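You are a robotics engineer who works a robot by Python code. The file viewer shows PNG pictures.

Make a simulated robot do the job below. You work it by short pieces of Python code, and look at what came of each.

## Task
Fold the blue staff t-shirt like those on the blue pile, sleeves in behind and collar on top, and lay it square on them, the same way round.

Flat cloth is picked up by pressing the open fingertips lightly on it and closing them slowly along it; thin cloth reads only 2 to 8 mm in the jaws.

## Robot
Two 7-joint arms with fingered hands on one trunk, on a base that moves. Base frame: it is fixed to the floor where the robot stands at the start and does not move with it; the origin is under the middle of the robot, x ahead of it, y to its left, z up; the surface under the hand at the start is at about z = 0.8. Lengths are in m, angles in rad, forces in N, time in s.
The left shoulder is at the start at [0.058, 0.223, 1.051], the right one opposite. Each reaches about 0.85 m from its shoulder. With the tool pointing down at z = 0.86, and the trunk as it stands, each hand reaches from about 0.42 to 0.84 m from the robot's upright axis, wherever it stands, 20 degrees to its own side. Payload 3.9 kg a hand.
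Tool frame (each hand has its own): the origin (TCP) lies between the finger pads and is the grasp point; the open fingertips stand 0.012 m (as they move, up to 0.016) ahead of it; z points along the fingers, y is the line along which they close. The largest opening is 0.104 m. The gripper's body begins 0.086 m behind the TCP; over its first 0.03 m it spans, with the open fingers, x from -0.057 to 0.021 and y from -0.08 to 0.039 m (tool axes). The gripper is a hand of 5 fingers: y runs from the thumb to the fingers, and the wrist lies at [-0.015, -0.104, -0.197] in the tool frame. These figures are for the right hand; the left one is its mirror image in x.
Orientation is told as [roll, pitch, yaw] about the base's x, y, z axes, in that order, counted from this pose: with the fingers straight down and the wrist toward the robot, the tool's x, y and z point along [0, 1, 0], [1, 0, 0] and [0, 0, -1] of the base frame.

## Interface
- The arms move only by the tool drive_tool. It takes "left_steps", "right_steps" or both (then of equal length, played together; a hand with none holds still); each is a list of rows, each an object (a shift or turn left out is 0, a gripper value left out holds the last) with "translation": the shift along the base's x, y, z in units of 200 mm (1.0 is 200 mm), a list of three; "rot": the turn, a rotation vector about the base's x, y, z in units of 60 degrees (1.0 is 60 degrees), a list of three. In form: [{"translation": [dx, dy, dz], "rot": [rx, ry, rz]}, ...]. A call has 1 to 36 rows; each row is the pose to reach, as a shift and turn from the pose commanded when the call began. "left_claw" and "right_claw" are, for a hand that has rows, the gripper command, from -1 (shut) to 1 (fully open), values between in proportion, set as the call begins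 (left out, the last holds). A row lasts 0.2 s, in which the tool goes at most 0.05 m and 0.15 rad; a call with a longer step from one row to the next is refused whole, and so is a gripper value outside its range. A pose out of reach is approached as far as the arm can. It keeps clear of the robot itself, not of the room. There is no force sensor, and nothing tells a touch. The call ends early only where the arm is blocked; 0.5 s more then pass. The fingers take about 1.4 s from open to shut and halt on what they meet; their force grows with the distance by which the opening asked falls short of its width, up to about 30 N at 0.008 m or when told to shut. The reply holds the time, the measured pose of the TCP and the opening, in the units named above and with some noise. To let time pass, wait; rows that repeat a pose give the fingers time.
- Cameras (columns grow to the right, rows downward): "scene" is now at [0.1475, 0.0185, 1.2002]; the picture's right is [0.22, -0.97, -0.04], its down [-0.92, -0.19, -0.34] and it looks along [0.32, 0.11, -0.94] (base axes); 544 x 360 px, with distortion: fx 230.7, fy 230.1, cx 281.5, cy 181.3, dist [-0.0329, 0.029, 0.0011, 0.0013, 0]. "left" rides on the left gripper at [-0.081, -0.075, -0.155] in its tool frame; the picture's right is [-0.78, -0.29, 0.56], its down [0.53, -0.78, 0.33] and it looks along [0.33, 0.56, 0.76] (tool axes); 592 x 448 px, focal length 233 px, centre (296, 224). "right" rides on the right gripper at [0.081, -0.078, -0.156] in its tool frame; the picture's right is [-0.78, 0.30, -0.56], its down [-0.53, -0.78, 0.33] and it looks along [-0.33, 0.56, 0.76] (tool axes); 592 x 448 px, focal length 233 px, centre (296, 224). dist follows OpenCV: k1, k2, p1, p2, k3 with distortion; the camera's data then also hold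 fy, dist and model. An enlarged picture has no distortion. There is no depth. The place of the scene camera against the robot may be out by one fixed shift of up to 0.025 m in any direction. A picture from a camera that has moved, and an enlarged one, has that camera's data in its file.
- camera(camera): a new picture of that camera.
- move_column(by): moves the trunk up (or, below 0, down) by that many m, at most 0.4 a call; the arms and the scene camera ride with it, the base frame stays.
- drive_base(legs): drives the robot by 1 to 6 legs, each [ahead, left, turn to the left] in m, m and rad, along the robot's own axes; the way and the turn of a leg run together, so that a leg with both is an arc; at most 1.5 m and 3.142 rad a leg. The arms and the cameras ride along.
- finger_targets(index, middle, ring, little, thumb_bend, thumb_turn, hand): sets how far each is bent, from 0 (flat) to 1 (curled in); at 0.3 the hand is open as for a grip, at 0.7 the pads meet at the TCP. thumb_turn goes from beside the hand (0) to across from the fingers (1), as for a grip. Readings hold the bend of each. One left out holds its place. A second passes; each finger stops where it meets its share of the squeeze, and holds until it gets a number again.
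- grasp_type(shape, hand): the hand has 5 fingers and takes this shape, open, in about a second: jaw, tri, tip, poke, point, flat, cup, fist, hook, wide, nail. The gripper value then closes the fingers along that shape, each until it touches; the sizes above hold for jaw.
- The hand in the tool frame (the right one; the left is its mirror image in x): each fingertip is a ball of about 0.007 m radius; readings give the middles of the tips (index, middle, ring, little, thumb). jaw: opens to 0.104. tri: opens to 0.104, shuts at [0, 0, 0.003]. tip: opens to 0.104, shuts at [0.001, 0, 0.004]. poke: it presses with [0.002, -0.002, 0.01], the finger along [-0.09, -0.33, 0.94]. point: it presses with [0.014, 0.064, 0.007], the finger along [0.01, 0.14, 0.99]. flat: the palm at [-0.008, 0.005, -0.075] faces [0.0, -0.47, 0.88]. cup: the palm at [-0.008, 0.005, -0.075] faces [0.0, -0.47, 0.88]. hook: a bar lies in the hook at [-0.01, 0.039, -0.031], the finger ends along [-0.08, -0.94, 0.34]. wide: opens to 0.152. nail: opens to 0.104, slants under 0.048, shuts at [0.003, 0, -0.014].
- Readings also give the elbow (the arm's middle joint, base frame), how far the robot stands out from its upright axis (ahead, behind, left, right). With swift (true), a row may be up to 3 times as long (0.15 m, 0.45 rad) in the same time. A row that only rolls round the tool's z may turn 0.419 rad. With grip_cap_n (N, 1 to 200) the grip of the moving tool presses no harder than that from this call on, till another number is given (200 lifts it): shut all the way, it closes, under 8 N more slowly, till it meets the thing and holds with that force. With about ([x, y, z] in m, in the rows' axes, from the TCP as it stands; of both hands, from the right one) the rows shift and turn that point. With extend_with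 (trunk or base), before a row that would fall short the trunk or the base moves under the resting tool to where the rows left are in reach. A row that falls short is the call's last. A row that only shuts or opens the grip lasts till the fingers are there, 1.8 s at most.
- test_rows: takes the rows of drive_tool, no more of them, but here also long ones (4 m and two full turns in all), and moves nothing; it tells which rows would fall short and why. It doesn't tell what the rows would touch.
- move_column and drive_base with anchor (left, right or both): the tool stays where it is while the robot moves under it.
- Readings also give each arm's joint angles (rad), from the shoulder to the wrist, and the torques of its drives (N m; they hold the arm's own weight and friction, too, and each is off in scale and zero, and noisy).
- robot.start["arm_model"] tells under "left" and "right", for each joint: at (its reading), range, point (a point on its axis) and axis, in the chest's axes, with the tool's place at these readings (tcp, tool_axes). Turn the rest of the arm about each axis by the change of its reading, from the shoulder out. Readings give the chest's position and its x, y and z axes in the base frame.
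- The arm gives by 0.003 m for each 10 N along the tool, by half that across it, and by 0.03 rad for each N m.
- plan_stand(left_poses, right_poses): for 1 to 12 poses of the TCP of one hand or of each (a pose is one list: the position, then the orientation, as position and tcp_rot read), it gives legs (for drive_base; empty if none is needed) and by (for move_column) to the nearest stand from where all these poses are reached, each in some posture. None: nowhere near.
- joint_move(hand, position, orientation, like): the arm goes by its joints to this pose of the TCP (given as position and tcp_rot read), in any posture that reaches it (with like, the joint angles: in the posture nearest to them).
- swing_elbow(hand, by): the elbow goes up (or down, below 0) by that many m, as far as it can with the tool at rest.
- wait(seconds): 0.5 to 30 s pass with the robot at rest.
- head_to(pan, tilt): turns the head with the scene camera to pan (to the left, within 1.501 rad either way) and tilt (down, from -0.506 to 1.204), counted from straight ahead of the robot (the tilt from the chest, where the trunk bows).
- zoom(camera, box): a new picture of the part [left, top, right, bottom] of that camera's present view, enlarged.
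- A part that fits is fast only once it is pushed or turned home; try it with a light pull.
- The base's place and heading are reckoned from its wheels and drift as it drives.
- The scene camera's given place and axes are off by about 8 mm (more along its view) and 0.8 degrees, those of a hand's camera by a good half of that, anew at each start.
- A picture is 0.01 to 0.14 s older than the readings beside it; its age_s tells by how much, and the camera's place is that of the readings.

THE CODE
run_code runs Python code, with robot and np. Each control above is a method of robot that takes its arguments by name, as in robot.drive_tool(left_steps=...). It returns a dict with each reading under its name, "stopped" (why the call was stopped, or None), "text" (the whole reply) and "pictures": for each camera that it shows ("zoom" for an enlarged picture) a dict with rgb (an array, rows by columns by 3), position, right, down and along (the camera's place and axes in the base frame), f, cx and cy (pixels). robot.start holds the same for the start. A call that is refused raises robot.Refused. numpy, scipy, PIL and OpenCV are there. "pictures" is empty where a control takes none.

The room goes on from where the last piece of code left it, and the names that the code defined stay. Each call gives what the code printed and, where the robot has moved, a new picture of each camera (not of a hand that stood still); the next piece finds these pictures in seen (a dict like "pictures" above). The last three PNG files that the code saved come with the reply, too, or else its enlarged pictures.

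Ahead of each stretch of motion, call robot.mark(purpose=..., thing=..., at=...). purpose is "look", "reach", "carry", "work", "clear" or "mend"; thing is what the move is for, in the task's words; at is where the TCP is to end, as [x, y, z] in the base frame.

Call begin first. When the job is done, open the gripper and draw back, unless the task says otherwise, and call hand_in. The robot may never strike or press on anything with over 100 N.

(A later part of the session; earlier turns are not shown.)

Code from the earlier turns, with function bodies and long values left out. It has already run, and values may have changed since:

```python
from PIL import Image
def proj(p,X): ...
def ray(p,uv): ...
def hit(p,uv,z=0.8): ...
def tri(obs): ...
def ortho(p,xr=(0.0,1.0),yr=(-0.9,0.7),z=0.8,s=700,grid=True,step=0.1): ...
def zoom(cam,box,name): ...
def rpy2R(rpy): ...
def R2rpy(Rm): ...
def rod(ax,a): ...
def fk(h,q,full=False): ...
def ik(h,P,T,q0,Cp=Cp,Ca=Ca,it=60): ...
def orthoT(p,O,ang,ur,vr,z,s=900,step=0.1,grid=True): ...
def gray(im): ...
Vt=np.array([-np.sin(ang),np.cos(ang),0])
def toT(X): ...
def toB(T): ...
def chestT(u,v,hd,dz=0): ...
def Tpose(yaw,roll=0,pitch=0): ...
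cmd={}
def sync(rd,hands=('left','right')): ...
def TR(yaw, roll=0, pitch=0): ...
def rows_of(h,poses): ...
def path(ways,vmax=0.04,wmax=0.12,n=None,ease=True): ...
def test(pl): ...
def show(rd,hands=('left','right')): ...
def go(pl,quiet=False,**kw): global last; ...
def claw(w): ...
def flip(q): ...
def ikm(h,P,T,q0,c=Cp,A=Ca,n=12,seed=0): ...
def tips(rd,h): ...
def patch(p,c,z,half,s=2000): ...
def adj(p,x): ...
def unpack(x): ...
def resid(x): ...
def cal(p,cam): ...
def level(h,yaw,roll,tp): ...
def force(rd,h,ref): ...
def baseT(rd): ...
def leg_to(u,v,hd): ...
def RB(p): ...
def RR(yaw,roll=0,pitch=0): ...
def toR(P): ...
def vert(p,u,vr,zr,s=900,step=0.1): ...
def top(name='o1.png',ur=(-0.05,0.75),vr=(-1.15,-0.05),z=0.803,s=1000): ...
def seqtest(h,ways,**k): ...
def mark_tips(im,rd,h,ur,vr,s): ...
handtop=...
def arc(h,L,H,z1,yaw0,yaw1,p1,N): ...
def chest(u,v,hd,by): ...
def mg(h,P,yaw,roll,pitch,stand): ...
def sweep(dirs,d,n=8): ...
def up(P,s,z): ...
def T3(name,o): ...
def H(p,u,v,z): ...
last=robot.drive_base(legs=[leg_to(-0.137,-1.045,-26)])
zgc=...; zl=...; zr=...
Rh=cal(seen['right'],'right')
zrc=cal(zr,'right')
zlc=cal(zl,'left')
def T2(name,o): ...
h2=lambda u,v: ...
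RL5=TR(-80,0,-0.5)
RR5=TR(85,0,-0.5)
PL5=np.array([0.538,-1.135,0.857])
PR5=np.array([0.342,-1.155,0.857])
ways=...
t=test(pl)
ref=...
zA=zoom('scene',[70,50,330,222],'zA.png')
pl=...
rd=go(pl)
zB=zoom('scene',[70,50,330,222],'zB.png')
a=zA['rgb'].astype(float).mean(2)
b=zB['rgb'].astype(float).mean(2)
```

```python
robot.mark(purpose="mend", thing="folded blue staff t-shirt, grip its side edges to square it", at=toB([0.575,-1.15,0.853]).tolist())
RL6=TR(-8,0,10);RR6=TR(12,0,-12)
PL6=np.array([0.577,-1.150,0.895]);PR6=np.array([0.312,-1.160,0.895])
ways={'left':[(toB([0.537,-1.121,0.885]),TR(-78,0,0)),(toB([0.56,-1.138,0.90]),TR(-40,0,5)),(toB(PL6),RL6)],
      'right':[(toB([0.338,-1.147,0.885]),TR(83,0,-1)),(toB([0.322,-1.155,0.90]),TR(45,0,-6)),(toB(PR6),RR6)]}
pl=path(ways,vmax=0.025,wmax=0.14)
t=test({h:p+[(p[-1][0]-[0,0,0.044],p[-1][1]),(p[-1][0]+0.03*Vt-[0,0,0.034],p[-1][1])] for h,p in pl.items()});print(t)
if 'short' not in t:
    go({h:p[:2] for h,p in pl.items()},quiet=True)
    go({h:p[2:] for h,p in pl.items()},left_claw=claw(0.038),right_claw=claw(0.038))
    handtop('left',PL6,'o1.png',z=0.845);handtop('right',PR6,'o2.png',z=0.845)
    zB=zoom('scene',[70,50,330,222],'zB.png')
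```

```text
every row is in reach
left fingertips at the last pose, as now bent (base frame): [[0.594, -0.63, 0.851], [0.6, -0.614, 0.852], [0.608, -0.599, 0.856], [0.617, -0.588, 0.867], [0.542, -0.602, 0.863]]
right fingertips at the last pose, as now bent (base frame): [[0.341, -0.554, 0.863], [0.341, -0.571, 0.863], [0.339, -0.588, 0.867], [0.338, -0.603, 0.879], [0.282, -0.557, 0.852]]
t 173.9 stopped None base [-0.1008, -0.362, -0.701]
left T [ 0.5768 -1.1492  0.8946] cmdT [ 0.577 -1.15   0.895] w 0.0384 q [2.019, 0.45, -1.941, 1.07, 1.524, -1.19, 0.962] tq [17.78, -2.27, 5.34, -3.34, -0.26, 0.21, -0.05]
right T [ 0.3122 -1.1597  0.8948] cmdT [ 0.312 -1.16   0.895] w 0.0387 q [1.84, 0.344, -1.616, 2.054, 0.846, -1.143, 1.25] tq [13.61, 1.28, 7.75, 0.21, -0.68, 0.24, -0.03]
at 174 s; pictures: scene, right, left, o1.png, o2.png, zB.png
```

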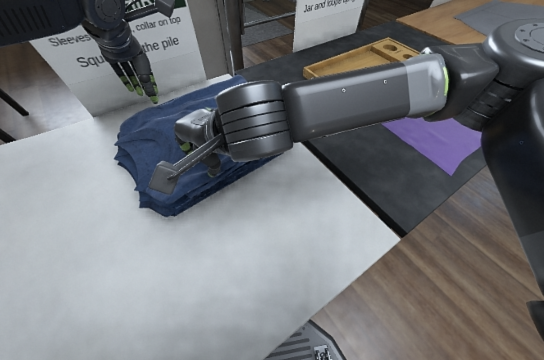

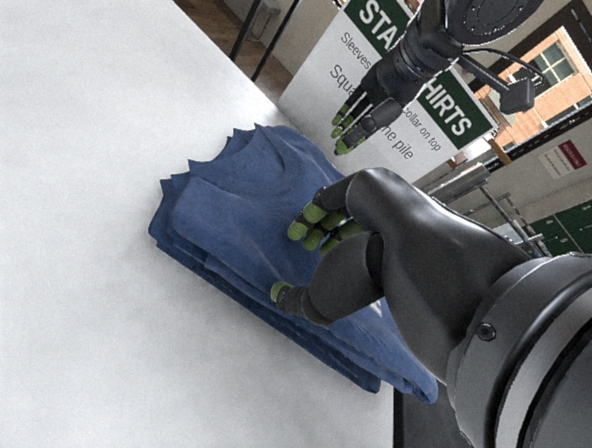

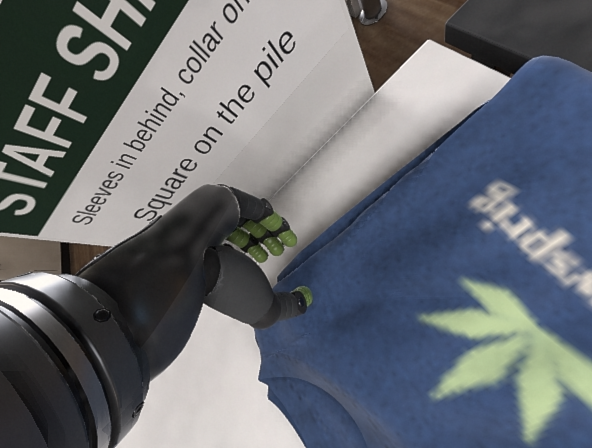

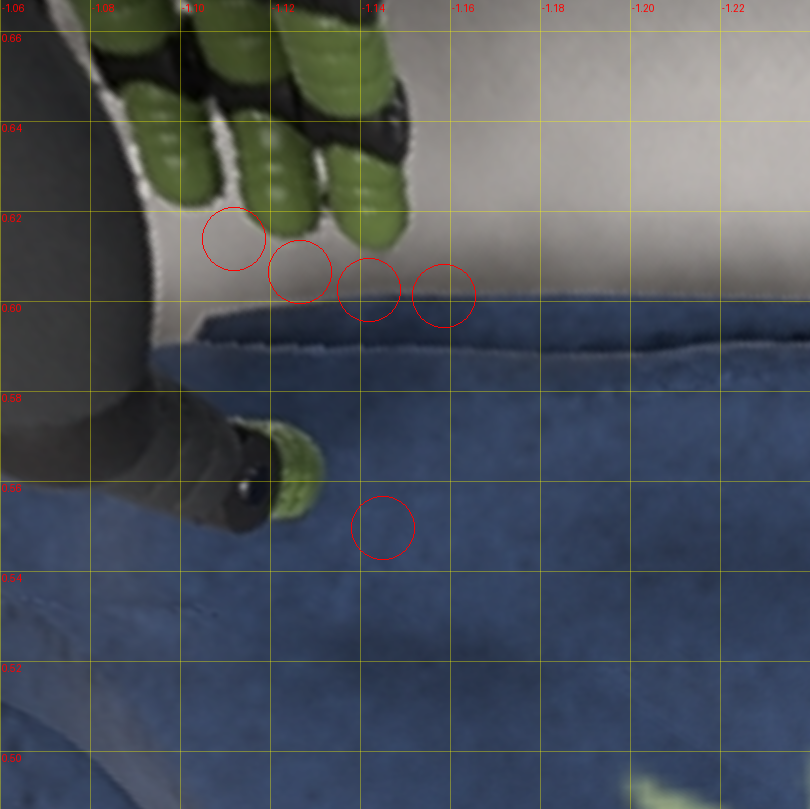

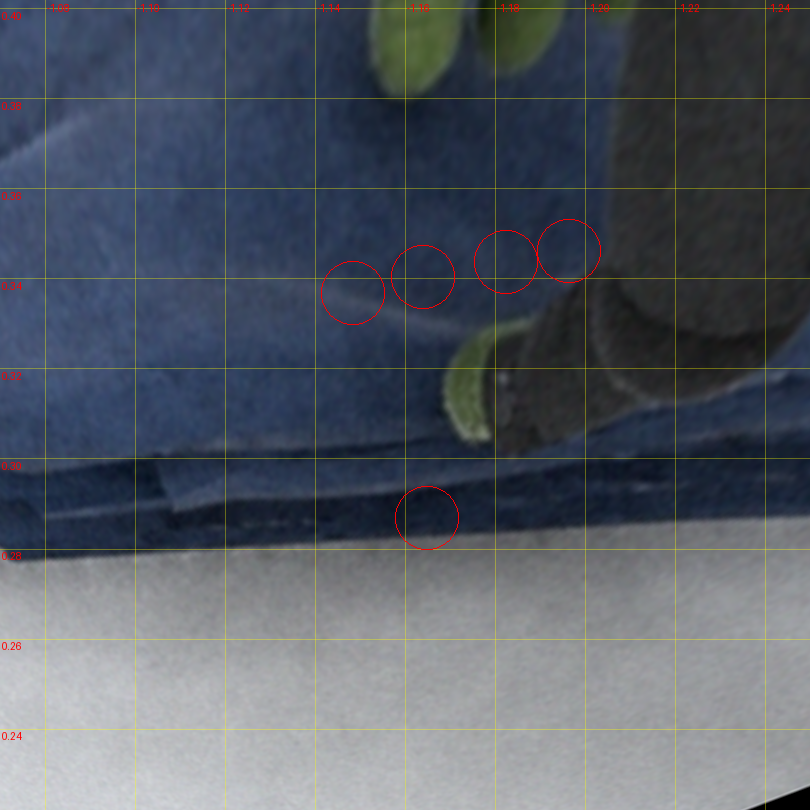

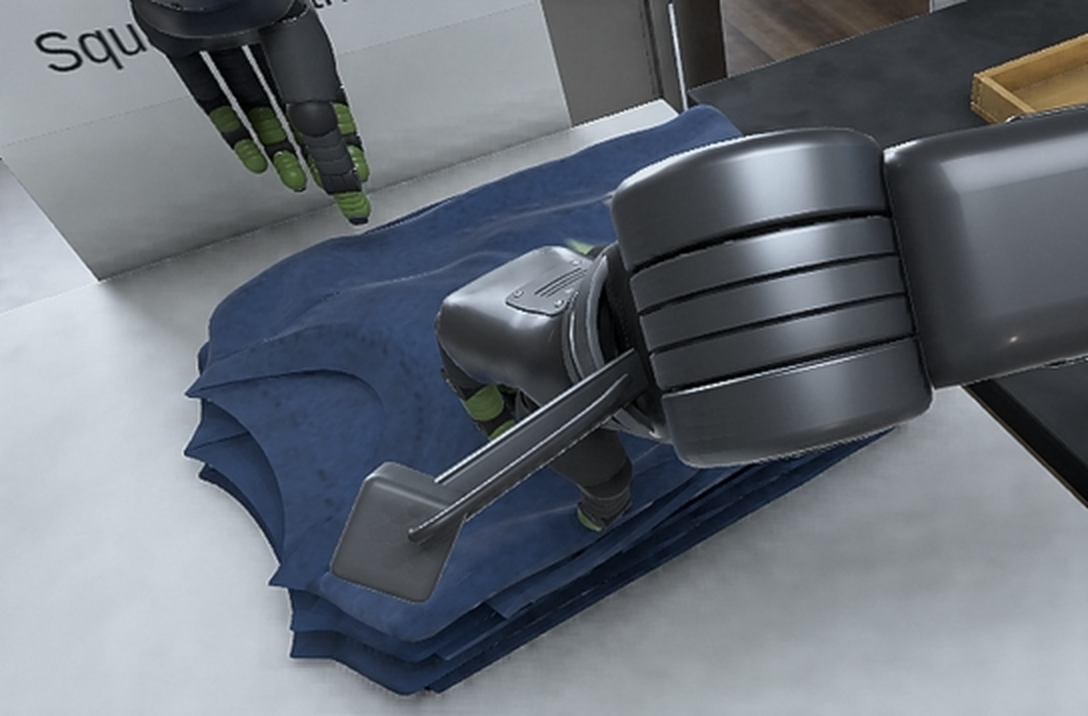

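```python
ref=last
PL6=np.array([0.589,-1.155,0.8490]);PR6=np.array([0.310,-1.160,0.8515])
rd=go(path({'left':[(toB(PL6+[0,0,0.025]),RL6),(toB(PL6),RL6)],'right':[(toB(PR6+[0,0,0.025]),RR6),(toB(PR6),RR6)]},vmax=0.012))
for h in('left','right'):print(force(rd,h,ref),np.array([toT(x) for x in tips(rd,h)])[[0,1,4]].round(4).tolist())
zl=zoom('left',[200,150,420,316],'zl.png');zr=zoom('right',[150,170,370,336],'zr.png')
```

```text
t 175.5 stopped None base [-0.1008, -0.362, -0.701]
left T [ 0.5885 -1.1548  0.8519] cmdT [ 0.589 -1.155  0.849] w 0.039 q [1.946, 0.41, -1.974, 0.986, 1.529, -1.11, 0.942] tq [15.48, -1.85, 3.77, -2.75, -0.07, -0.01, -0.1]
right T [ 0.3091 -1.1596  0.8532] cmdT [ 0.31   -1.16    0.8515] w 0.039 q [1.761, 0.344, -1.679, 2.063, 0.717, -1.122, 1.297] tq [12.18, 0.55, 6.32, 0.9, -0.3, 0.11, -0.07]
(array([ 0.64,  0.  ,  0.27, -0.13, -0.04,  0.05,  0.01]), array([-2.3 ,  0.42, -1.57,  0.59,  0.19, -0.22, -0.05])) [[0.6128, -1.1644, 0.8441], [0.6142, -1.1475, 0.8433], [0.5613, -1.1507, 0.8539]]
(array([ 0.4 ,  0.01,  0.42, -0.  , -0.12,  0.05,  0.01]), array([-1.43, -0.73, -1.43,  0.69,  0.38, -0.13, -0.04])) [[0.3337, -1.1482, 0.854], [0.3373, -1.1638, 0.8548], [0.2838, -1.1648, 0.8444]]
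at 175 s; pictures: scene, right, left, zl.png, zr.png
```

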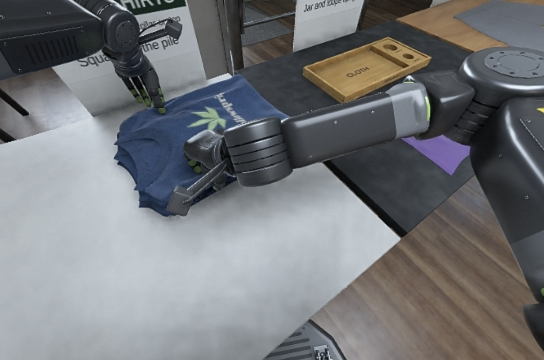

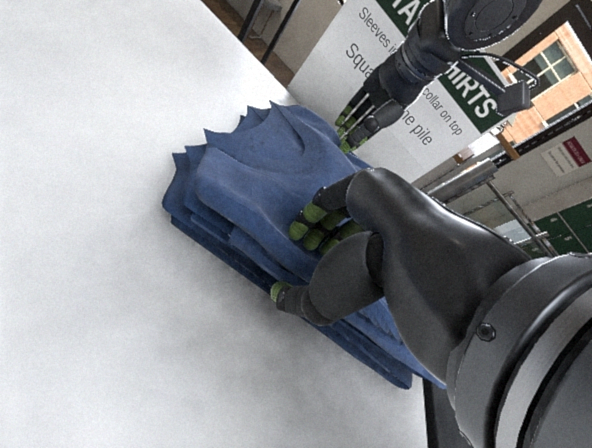

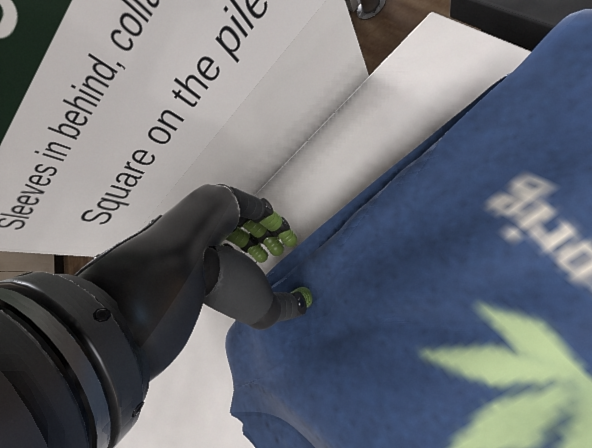

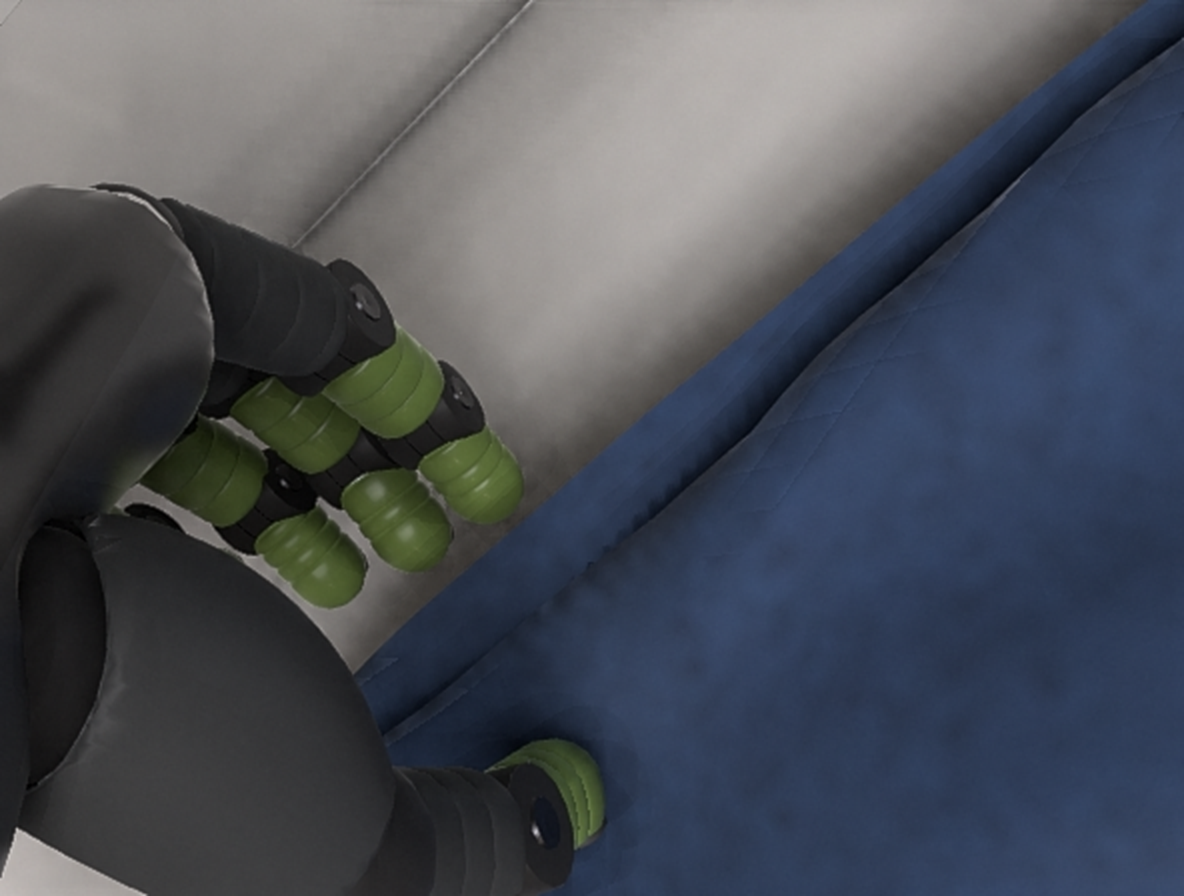

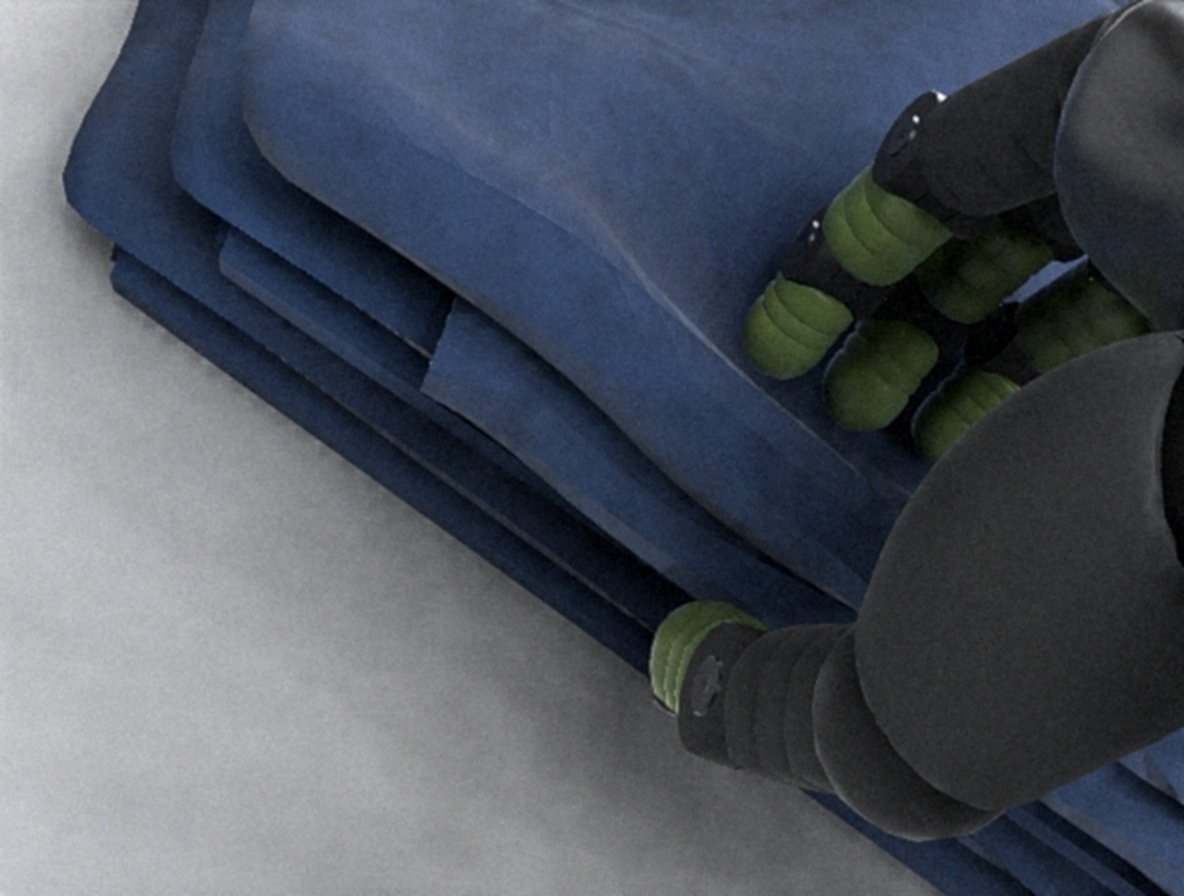

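```python
import inspect
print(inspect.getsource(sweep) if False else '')
print({h:(toT(cmd[h][0]) if False else cmd[h][0]) for h in cmd})
for h in ('left','right'):
    print(h, tips(last,h))
pz=zoom('scene',[70,50,330,222],'z1.png')
pl_=robot.camera(camera='left'); pr_=robot.camera(camera='right')
from PIL import Image
Image.fromarray(pl_['pictures']['left']['rgb']).resize((1184,896)).save('l.png')
Image.fromarray(pr_['pictures']['right']['rgb']).resize((1184,896)).save('r.png')
```

```text
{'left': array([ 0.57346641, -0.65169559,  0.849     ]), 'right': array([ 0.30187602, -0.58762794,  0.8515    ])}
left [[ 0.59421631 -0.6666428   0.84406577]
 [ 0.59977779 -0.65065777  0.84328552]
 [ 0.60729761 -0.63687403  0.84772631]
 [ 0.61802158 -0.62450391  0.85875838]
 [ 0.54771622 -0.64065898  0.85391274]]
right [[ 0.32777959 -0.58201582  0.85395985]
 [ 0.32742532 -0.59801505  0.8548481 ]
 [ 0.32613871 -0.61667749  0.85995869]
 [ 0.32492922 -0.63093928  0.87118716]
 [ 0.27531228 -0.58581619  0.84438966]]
at 175 s; pictures: z1.png, l.png, r.png
```

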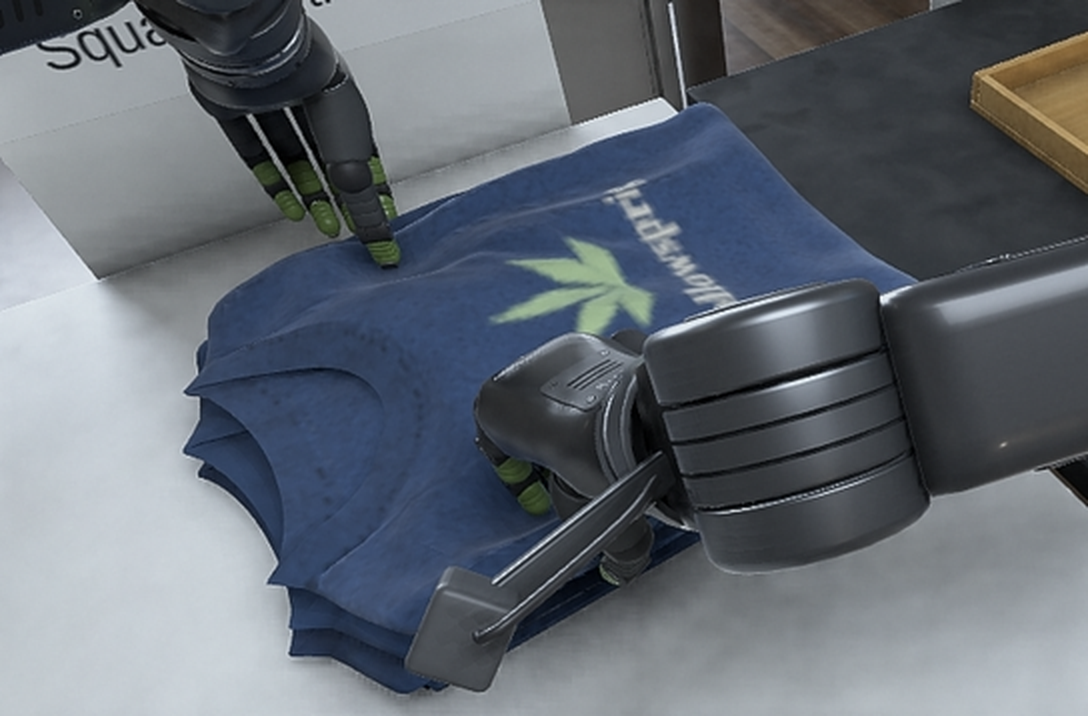

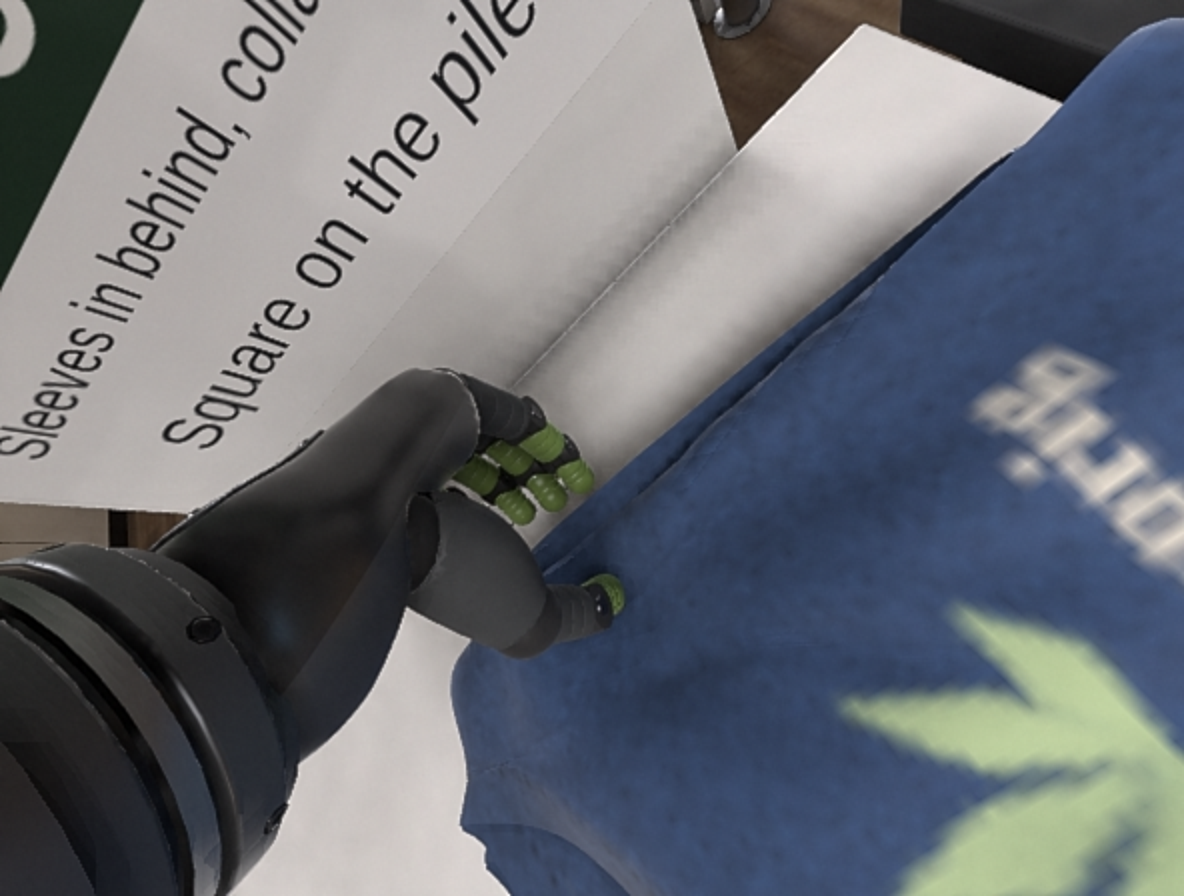

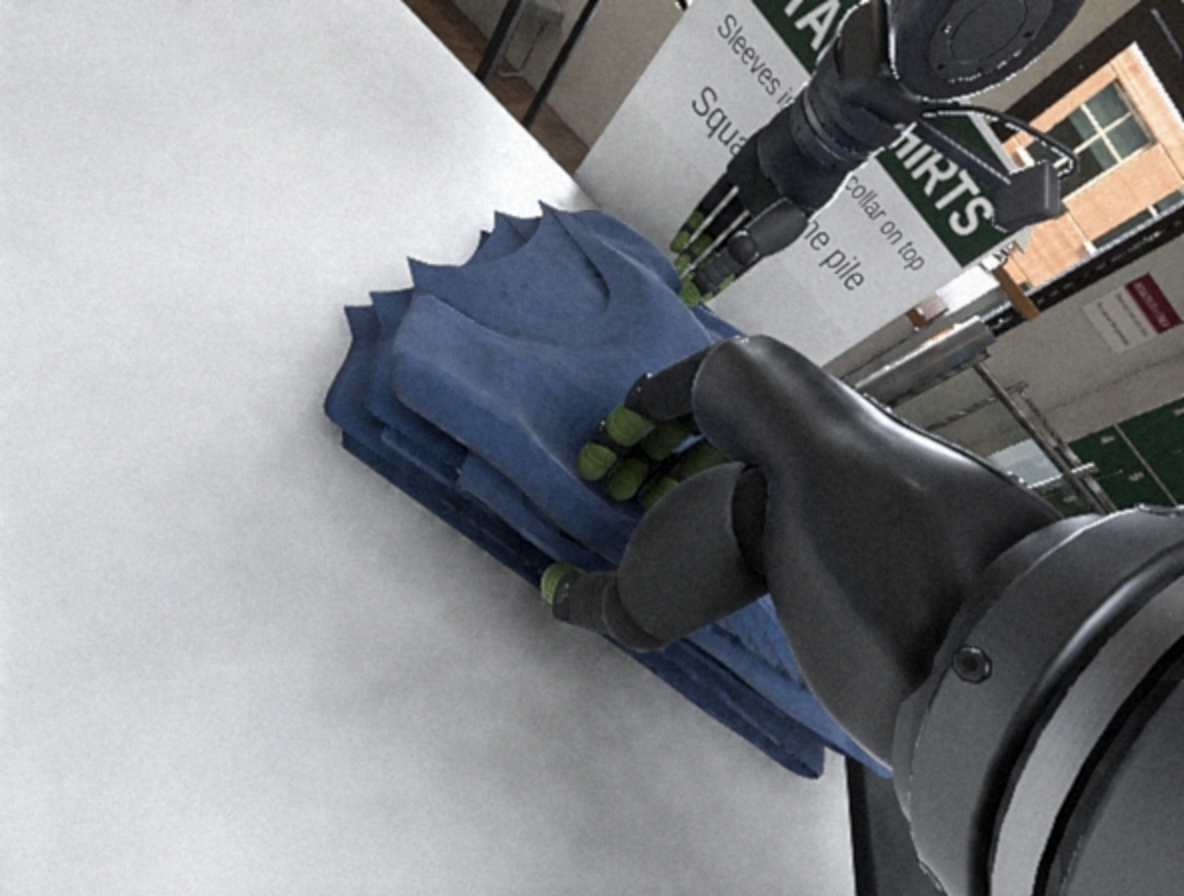

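```python
robot.mark(purpose="mend",thing="blue staff t-shirt",at=[float(x) for x in cmd['right'][0]])
pl=sweep({'left':-1,'right':1},0.012,n=8)
print(test(pl)[:300])
rd=go(pl,left_claw=-1,right_claw=-1,grip_cap_n=7)
for h in ('left','right'):
    print(h, np.round([toT(p) for p in tips(last,h)],3))
pz=zoom('scene',[70,50,330,222],'z1.png')
pl_=robot.camera(camera='left'); pr_=robot.camera(camera='right')
Image.fromarray(pl_['pictures']['left']['rgb']).resize((1184,896)).save('l.png')
Image.fromarray(pr_['pictures']['right']['rgb']).resize((1184,896)).save('r.png')
```

```text
every row is in reach
left fingertips at the last pose, as now bent (base frame): [[0.583, -0.661, 0.84], [0.589, -0.646, 0.84], [0.597, -0.631, 0.844], [0.606, -0.619, 0.856], [0.537, -0.636, 0.851]]
right fingertips at the last pose, as now bent (base frame): [[0.34, -0.583, 0.853], [0.34, -0.6, 0
t 177.5 stopped None base [-0.1008, -0.362, -0.701]
left T [ 0.5779 -1.1533  0.8535] cmdT [ 0.5771 -1.1533  0.849 ] w 0.0003 q [1.963, 0.436, -1.977, 1.061, 1.506, -1.117, 0.991] tq [13.32, -2.16, 2.74, -1.09, 0.42, -0.22, -0.01]
right T [ 0.3229 -1.1571  0.8564] cmdT [ 0.3217 -1.1575  0.8515] w 0.0038 q [1.763, 0.323, -1.67, 2.012, 0.73, -1.101, 1.271] tq [10.67, 0.34, 3.23, 1.21, 0.71, -0.55, -0.12]
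left [[ 0.58  -1.159  0.848]
 [ 0.58  -1.141  0.849]
 [ 0.582 -1.126  0.852]
 [ 0.587 -1.112  0.865]
 [ 0.559 -1.151  0.854]]
right [[ 0.333 -1.149  0.855]
 [ 0.335 -1.166  0.854]
 [ 0.331 -1.183  0.856]
 [ 0.33  -1.2    0.868]
 [ 0.309 -1.161  0.849]]
at 178 s; pictures: scene, right, left, z1.png, l.png, r.png
```

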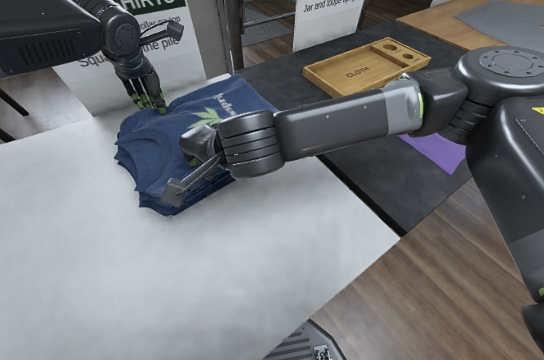

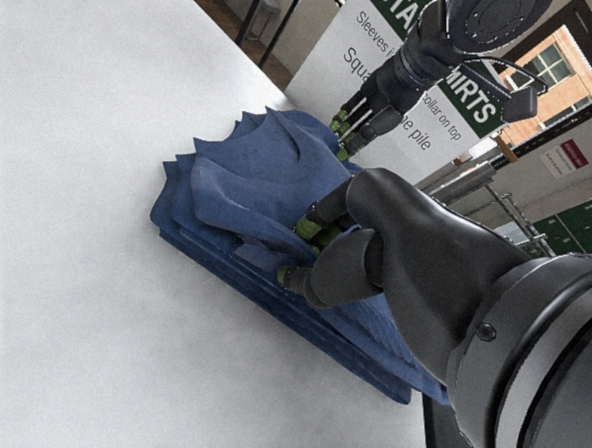

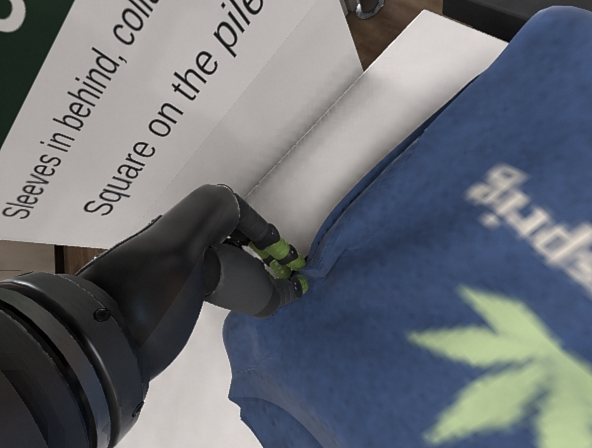

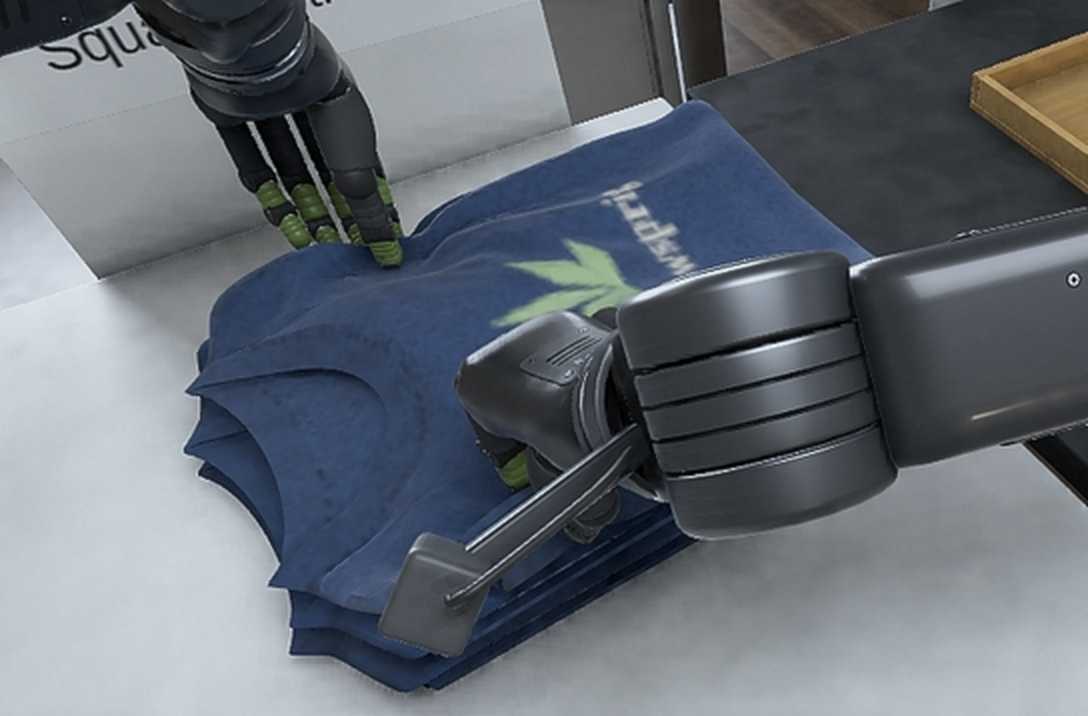

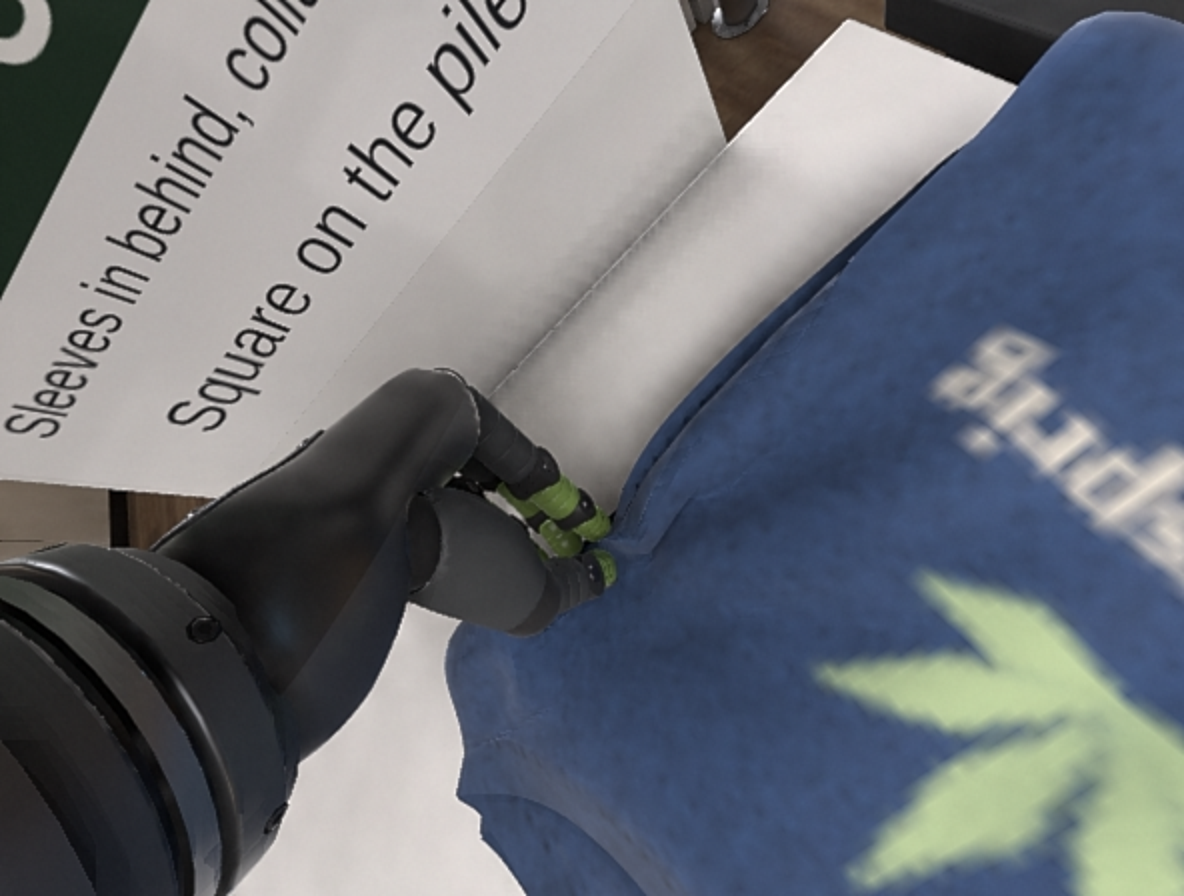

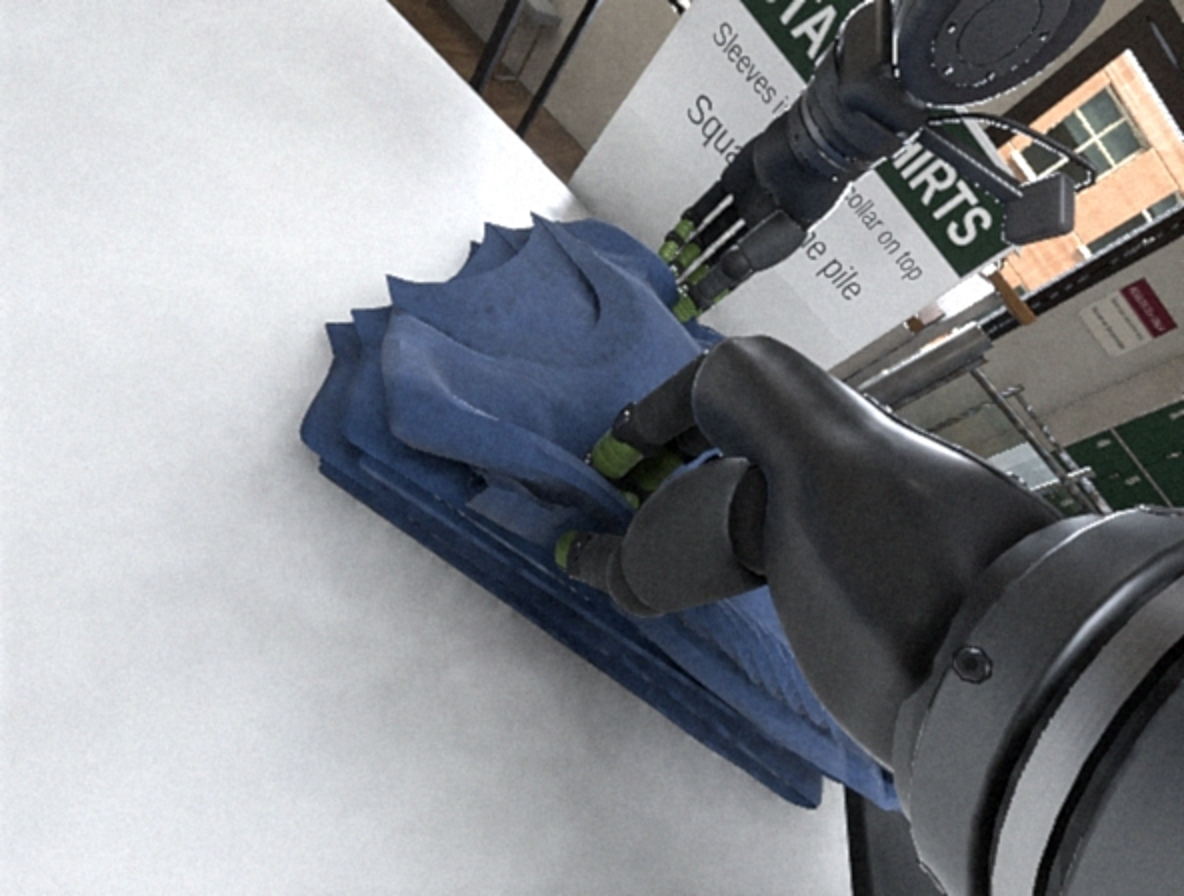

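```python
pl={h:[cmd[h]]*3 for h in ('left','right')}
rd=go(pl,left_claw=-1,right_claw=-1,grip_cap_n=200)
for h in ('left','right'):
    print(h, np.round([toT(p) for p in tips(last,h)],3))
zl=zoom('left',[240,210,380,316],'l.png')
zr=zoom('right',[200,190,360,311],'r.png')
```

```text
t 178.8 stopped None base [-0.1008, -0.362, -0.701]
left T [ 0.5769 -1.1535  0.854 ] cmdT [ 0.5771 -1.1533  0.849 ] w 0.0 q [1.963, 0.436, -1.977, 1.063, 1.506, -1.117, 0.991] tq [13.46, -1.68, 3.0, -1.49, 0.22, 0.14, 0.04]
right T [ 0.3223 -1.1577  0.8565] cmdT [ 0.3217 -1.1575  0.8515] w 0.0013 q [1.763, 0.323, -1.67, 2.012, 0.731, -1.103, 1.271] tq [10.46, 0.28, 3.71, 1.43, 0.64, -0.26, -0.1]
left [[ 0.578 -1.159  0.85 ]
 [ 0.578 -1.142  0.849]
 [ 0.581 -1.126  0.853]
 [ 0.586 -1.112  0.866]
 [ 0.564 -1.152  0.853]]
right [[ 0.33  -1.151  0.854]
 [ 0.334 -1.166  0.856]
 [ 0.332 -1.184  0.856]
 [ 0.333 -1.199  0.869]
 [ 0.315 -1.161  0.851]]
at 179 s; pictures: scene, l.png, r.png
```

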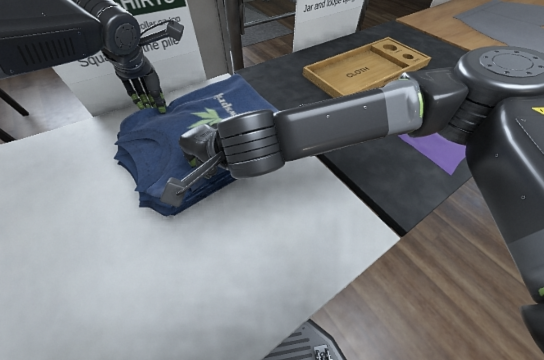

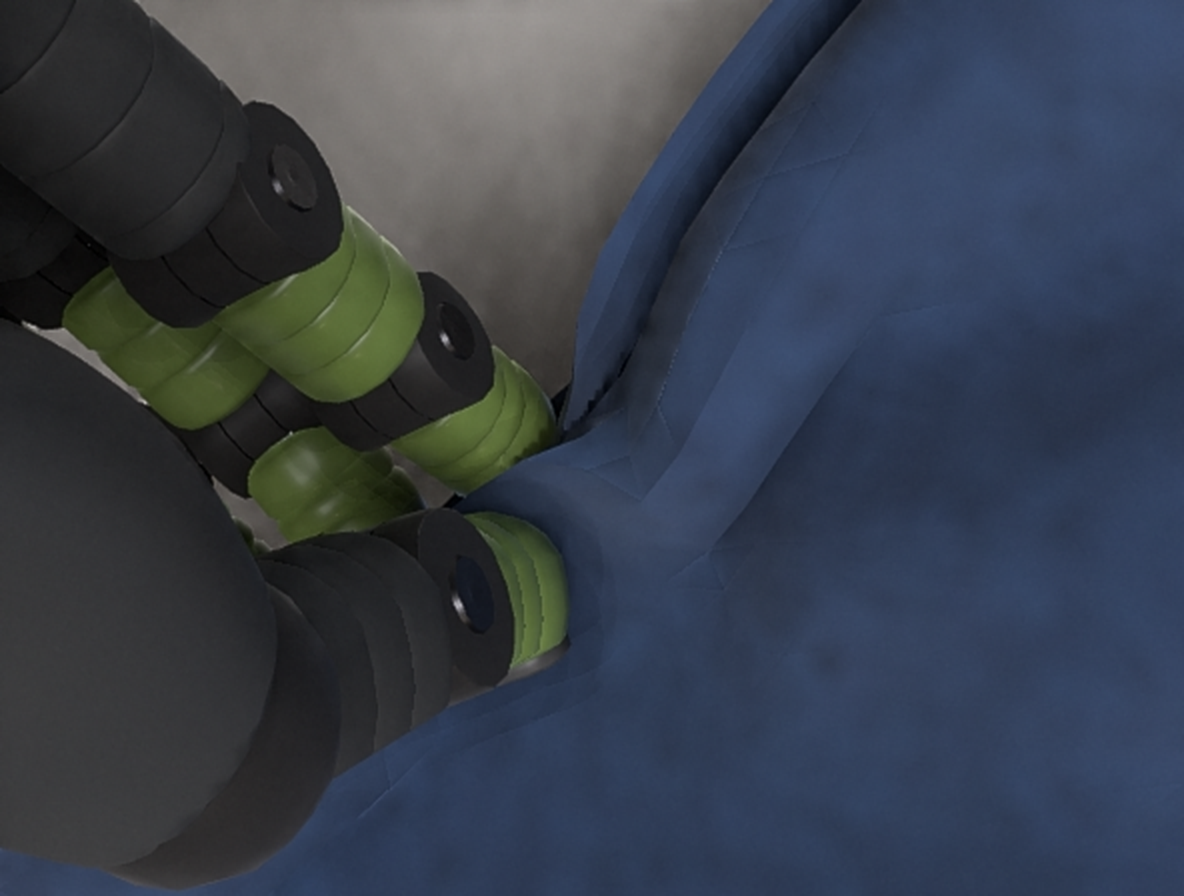

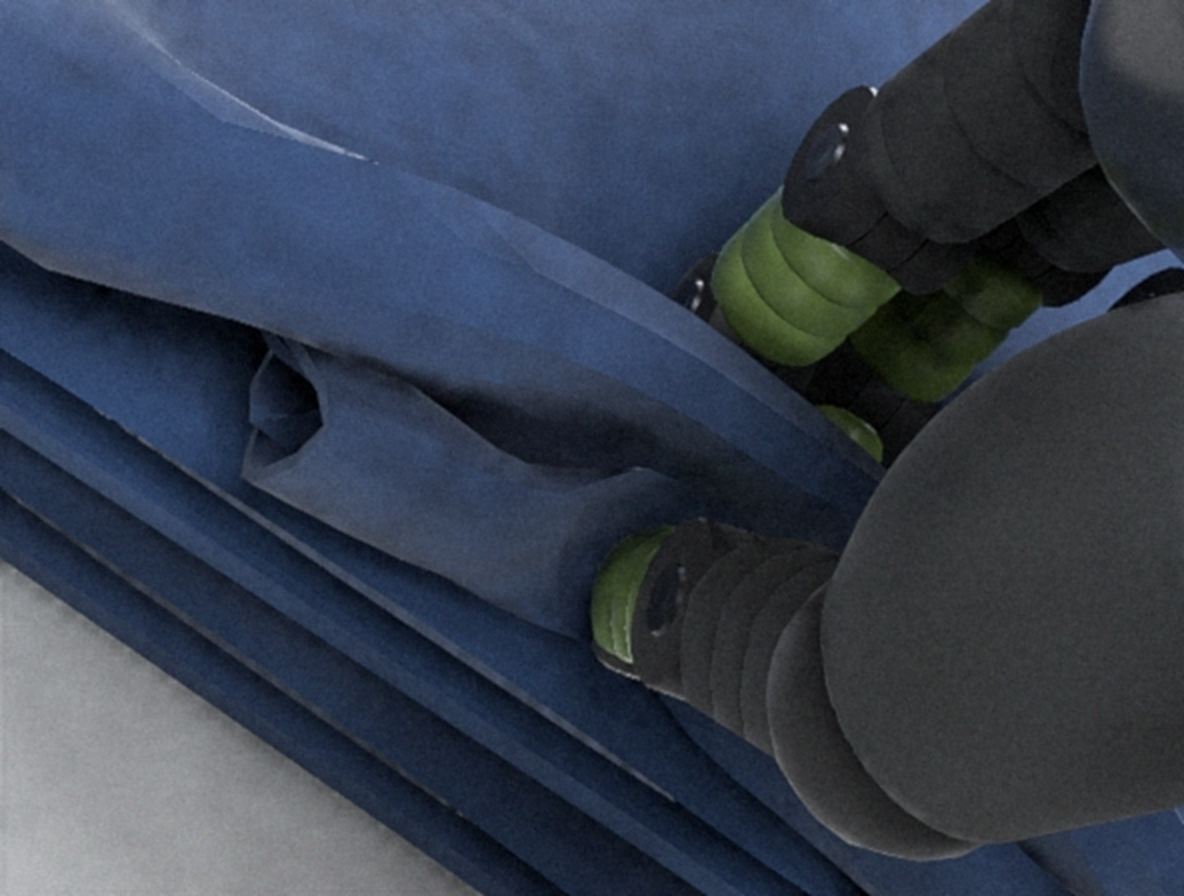

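```python
PL0=toT(cmd['left'][0]); PR0=toT(cmd['right'][0]); print(PL0,PR0)
RLc=cmd['left'][1]; RRc=cmd['right'][1]
dL=np.array([-0.006,0.028,0]); dR=np.array([-0.008,0.018,0])
up=np.array([0,0,0.017])
wpl=[(toB(PL0+up*0.8+dL*0.1),RLc),(toB(PL0+up+dL*0.5),RLc),(toB(PL0+up*0.9+dL),RLc)]
wpr=[(toB(PR0+up*0.8+dR*0.1),RRc),(toB(PR0+up+dR*0.5),RRc),(toB(PR0+up*0.9+dR),RRc)]
pl=path({'left':wpl,'right':wpr},0.006,0.05)
print(len(pl['left']), test(pl)[:40])
robot.mark(purpose="mend",thing="blue staff t-shirt",at=[float(x) for x in wpr[-1][0]])
rd=go(pl)
pz=zoom('scene',[70,50,330,222],'z1.png')
pl_=robot.camera(camera='left'); pr_=robot.camera(camera='right')
Image.fromarray(pl_['pictures']['left']['rgb']).resize((1184,896)).save('l.png')
Image.fromarray(pr_['pictures']['right']['rgb']).resize((1184,896)).save('r.png')
```

```text
[ 0.57711678 -1.15332992  0.849     ] [ 0.32173777 -1.15750506  0.8515    ]
8 every row is in reach
left fingertips at
t 180.9 stopped None base [-0.1008, -0.362, -0.701]
left T [ 0.5707 -1.1251  0.8638] cmdT [ 0.5711 -1.1253  0.8643] w 0.0 q [2.019, 0.529, -2.007, 1.192, 1.503, -1.121, 1.019] tq [17.39, -1.13, 5.18, -3.08, -0.5, 0.1, 0.01]
right T [ 0.3139 -1.1396  0.867 ] cmdT [ 0.3137 -1.1395  0.8668] w 0.0013 q [1.792, 0.279, -1.66, 2.033, 0.759, -1.154, 1.311] tq [13.45, 0.52, 7.82, 0.92, -0.52, 0.21, -0.04]
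at 181 s; pictures: scene, right, left, z1.png, l.png, r.png
```

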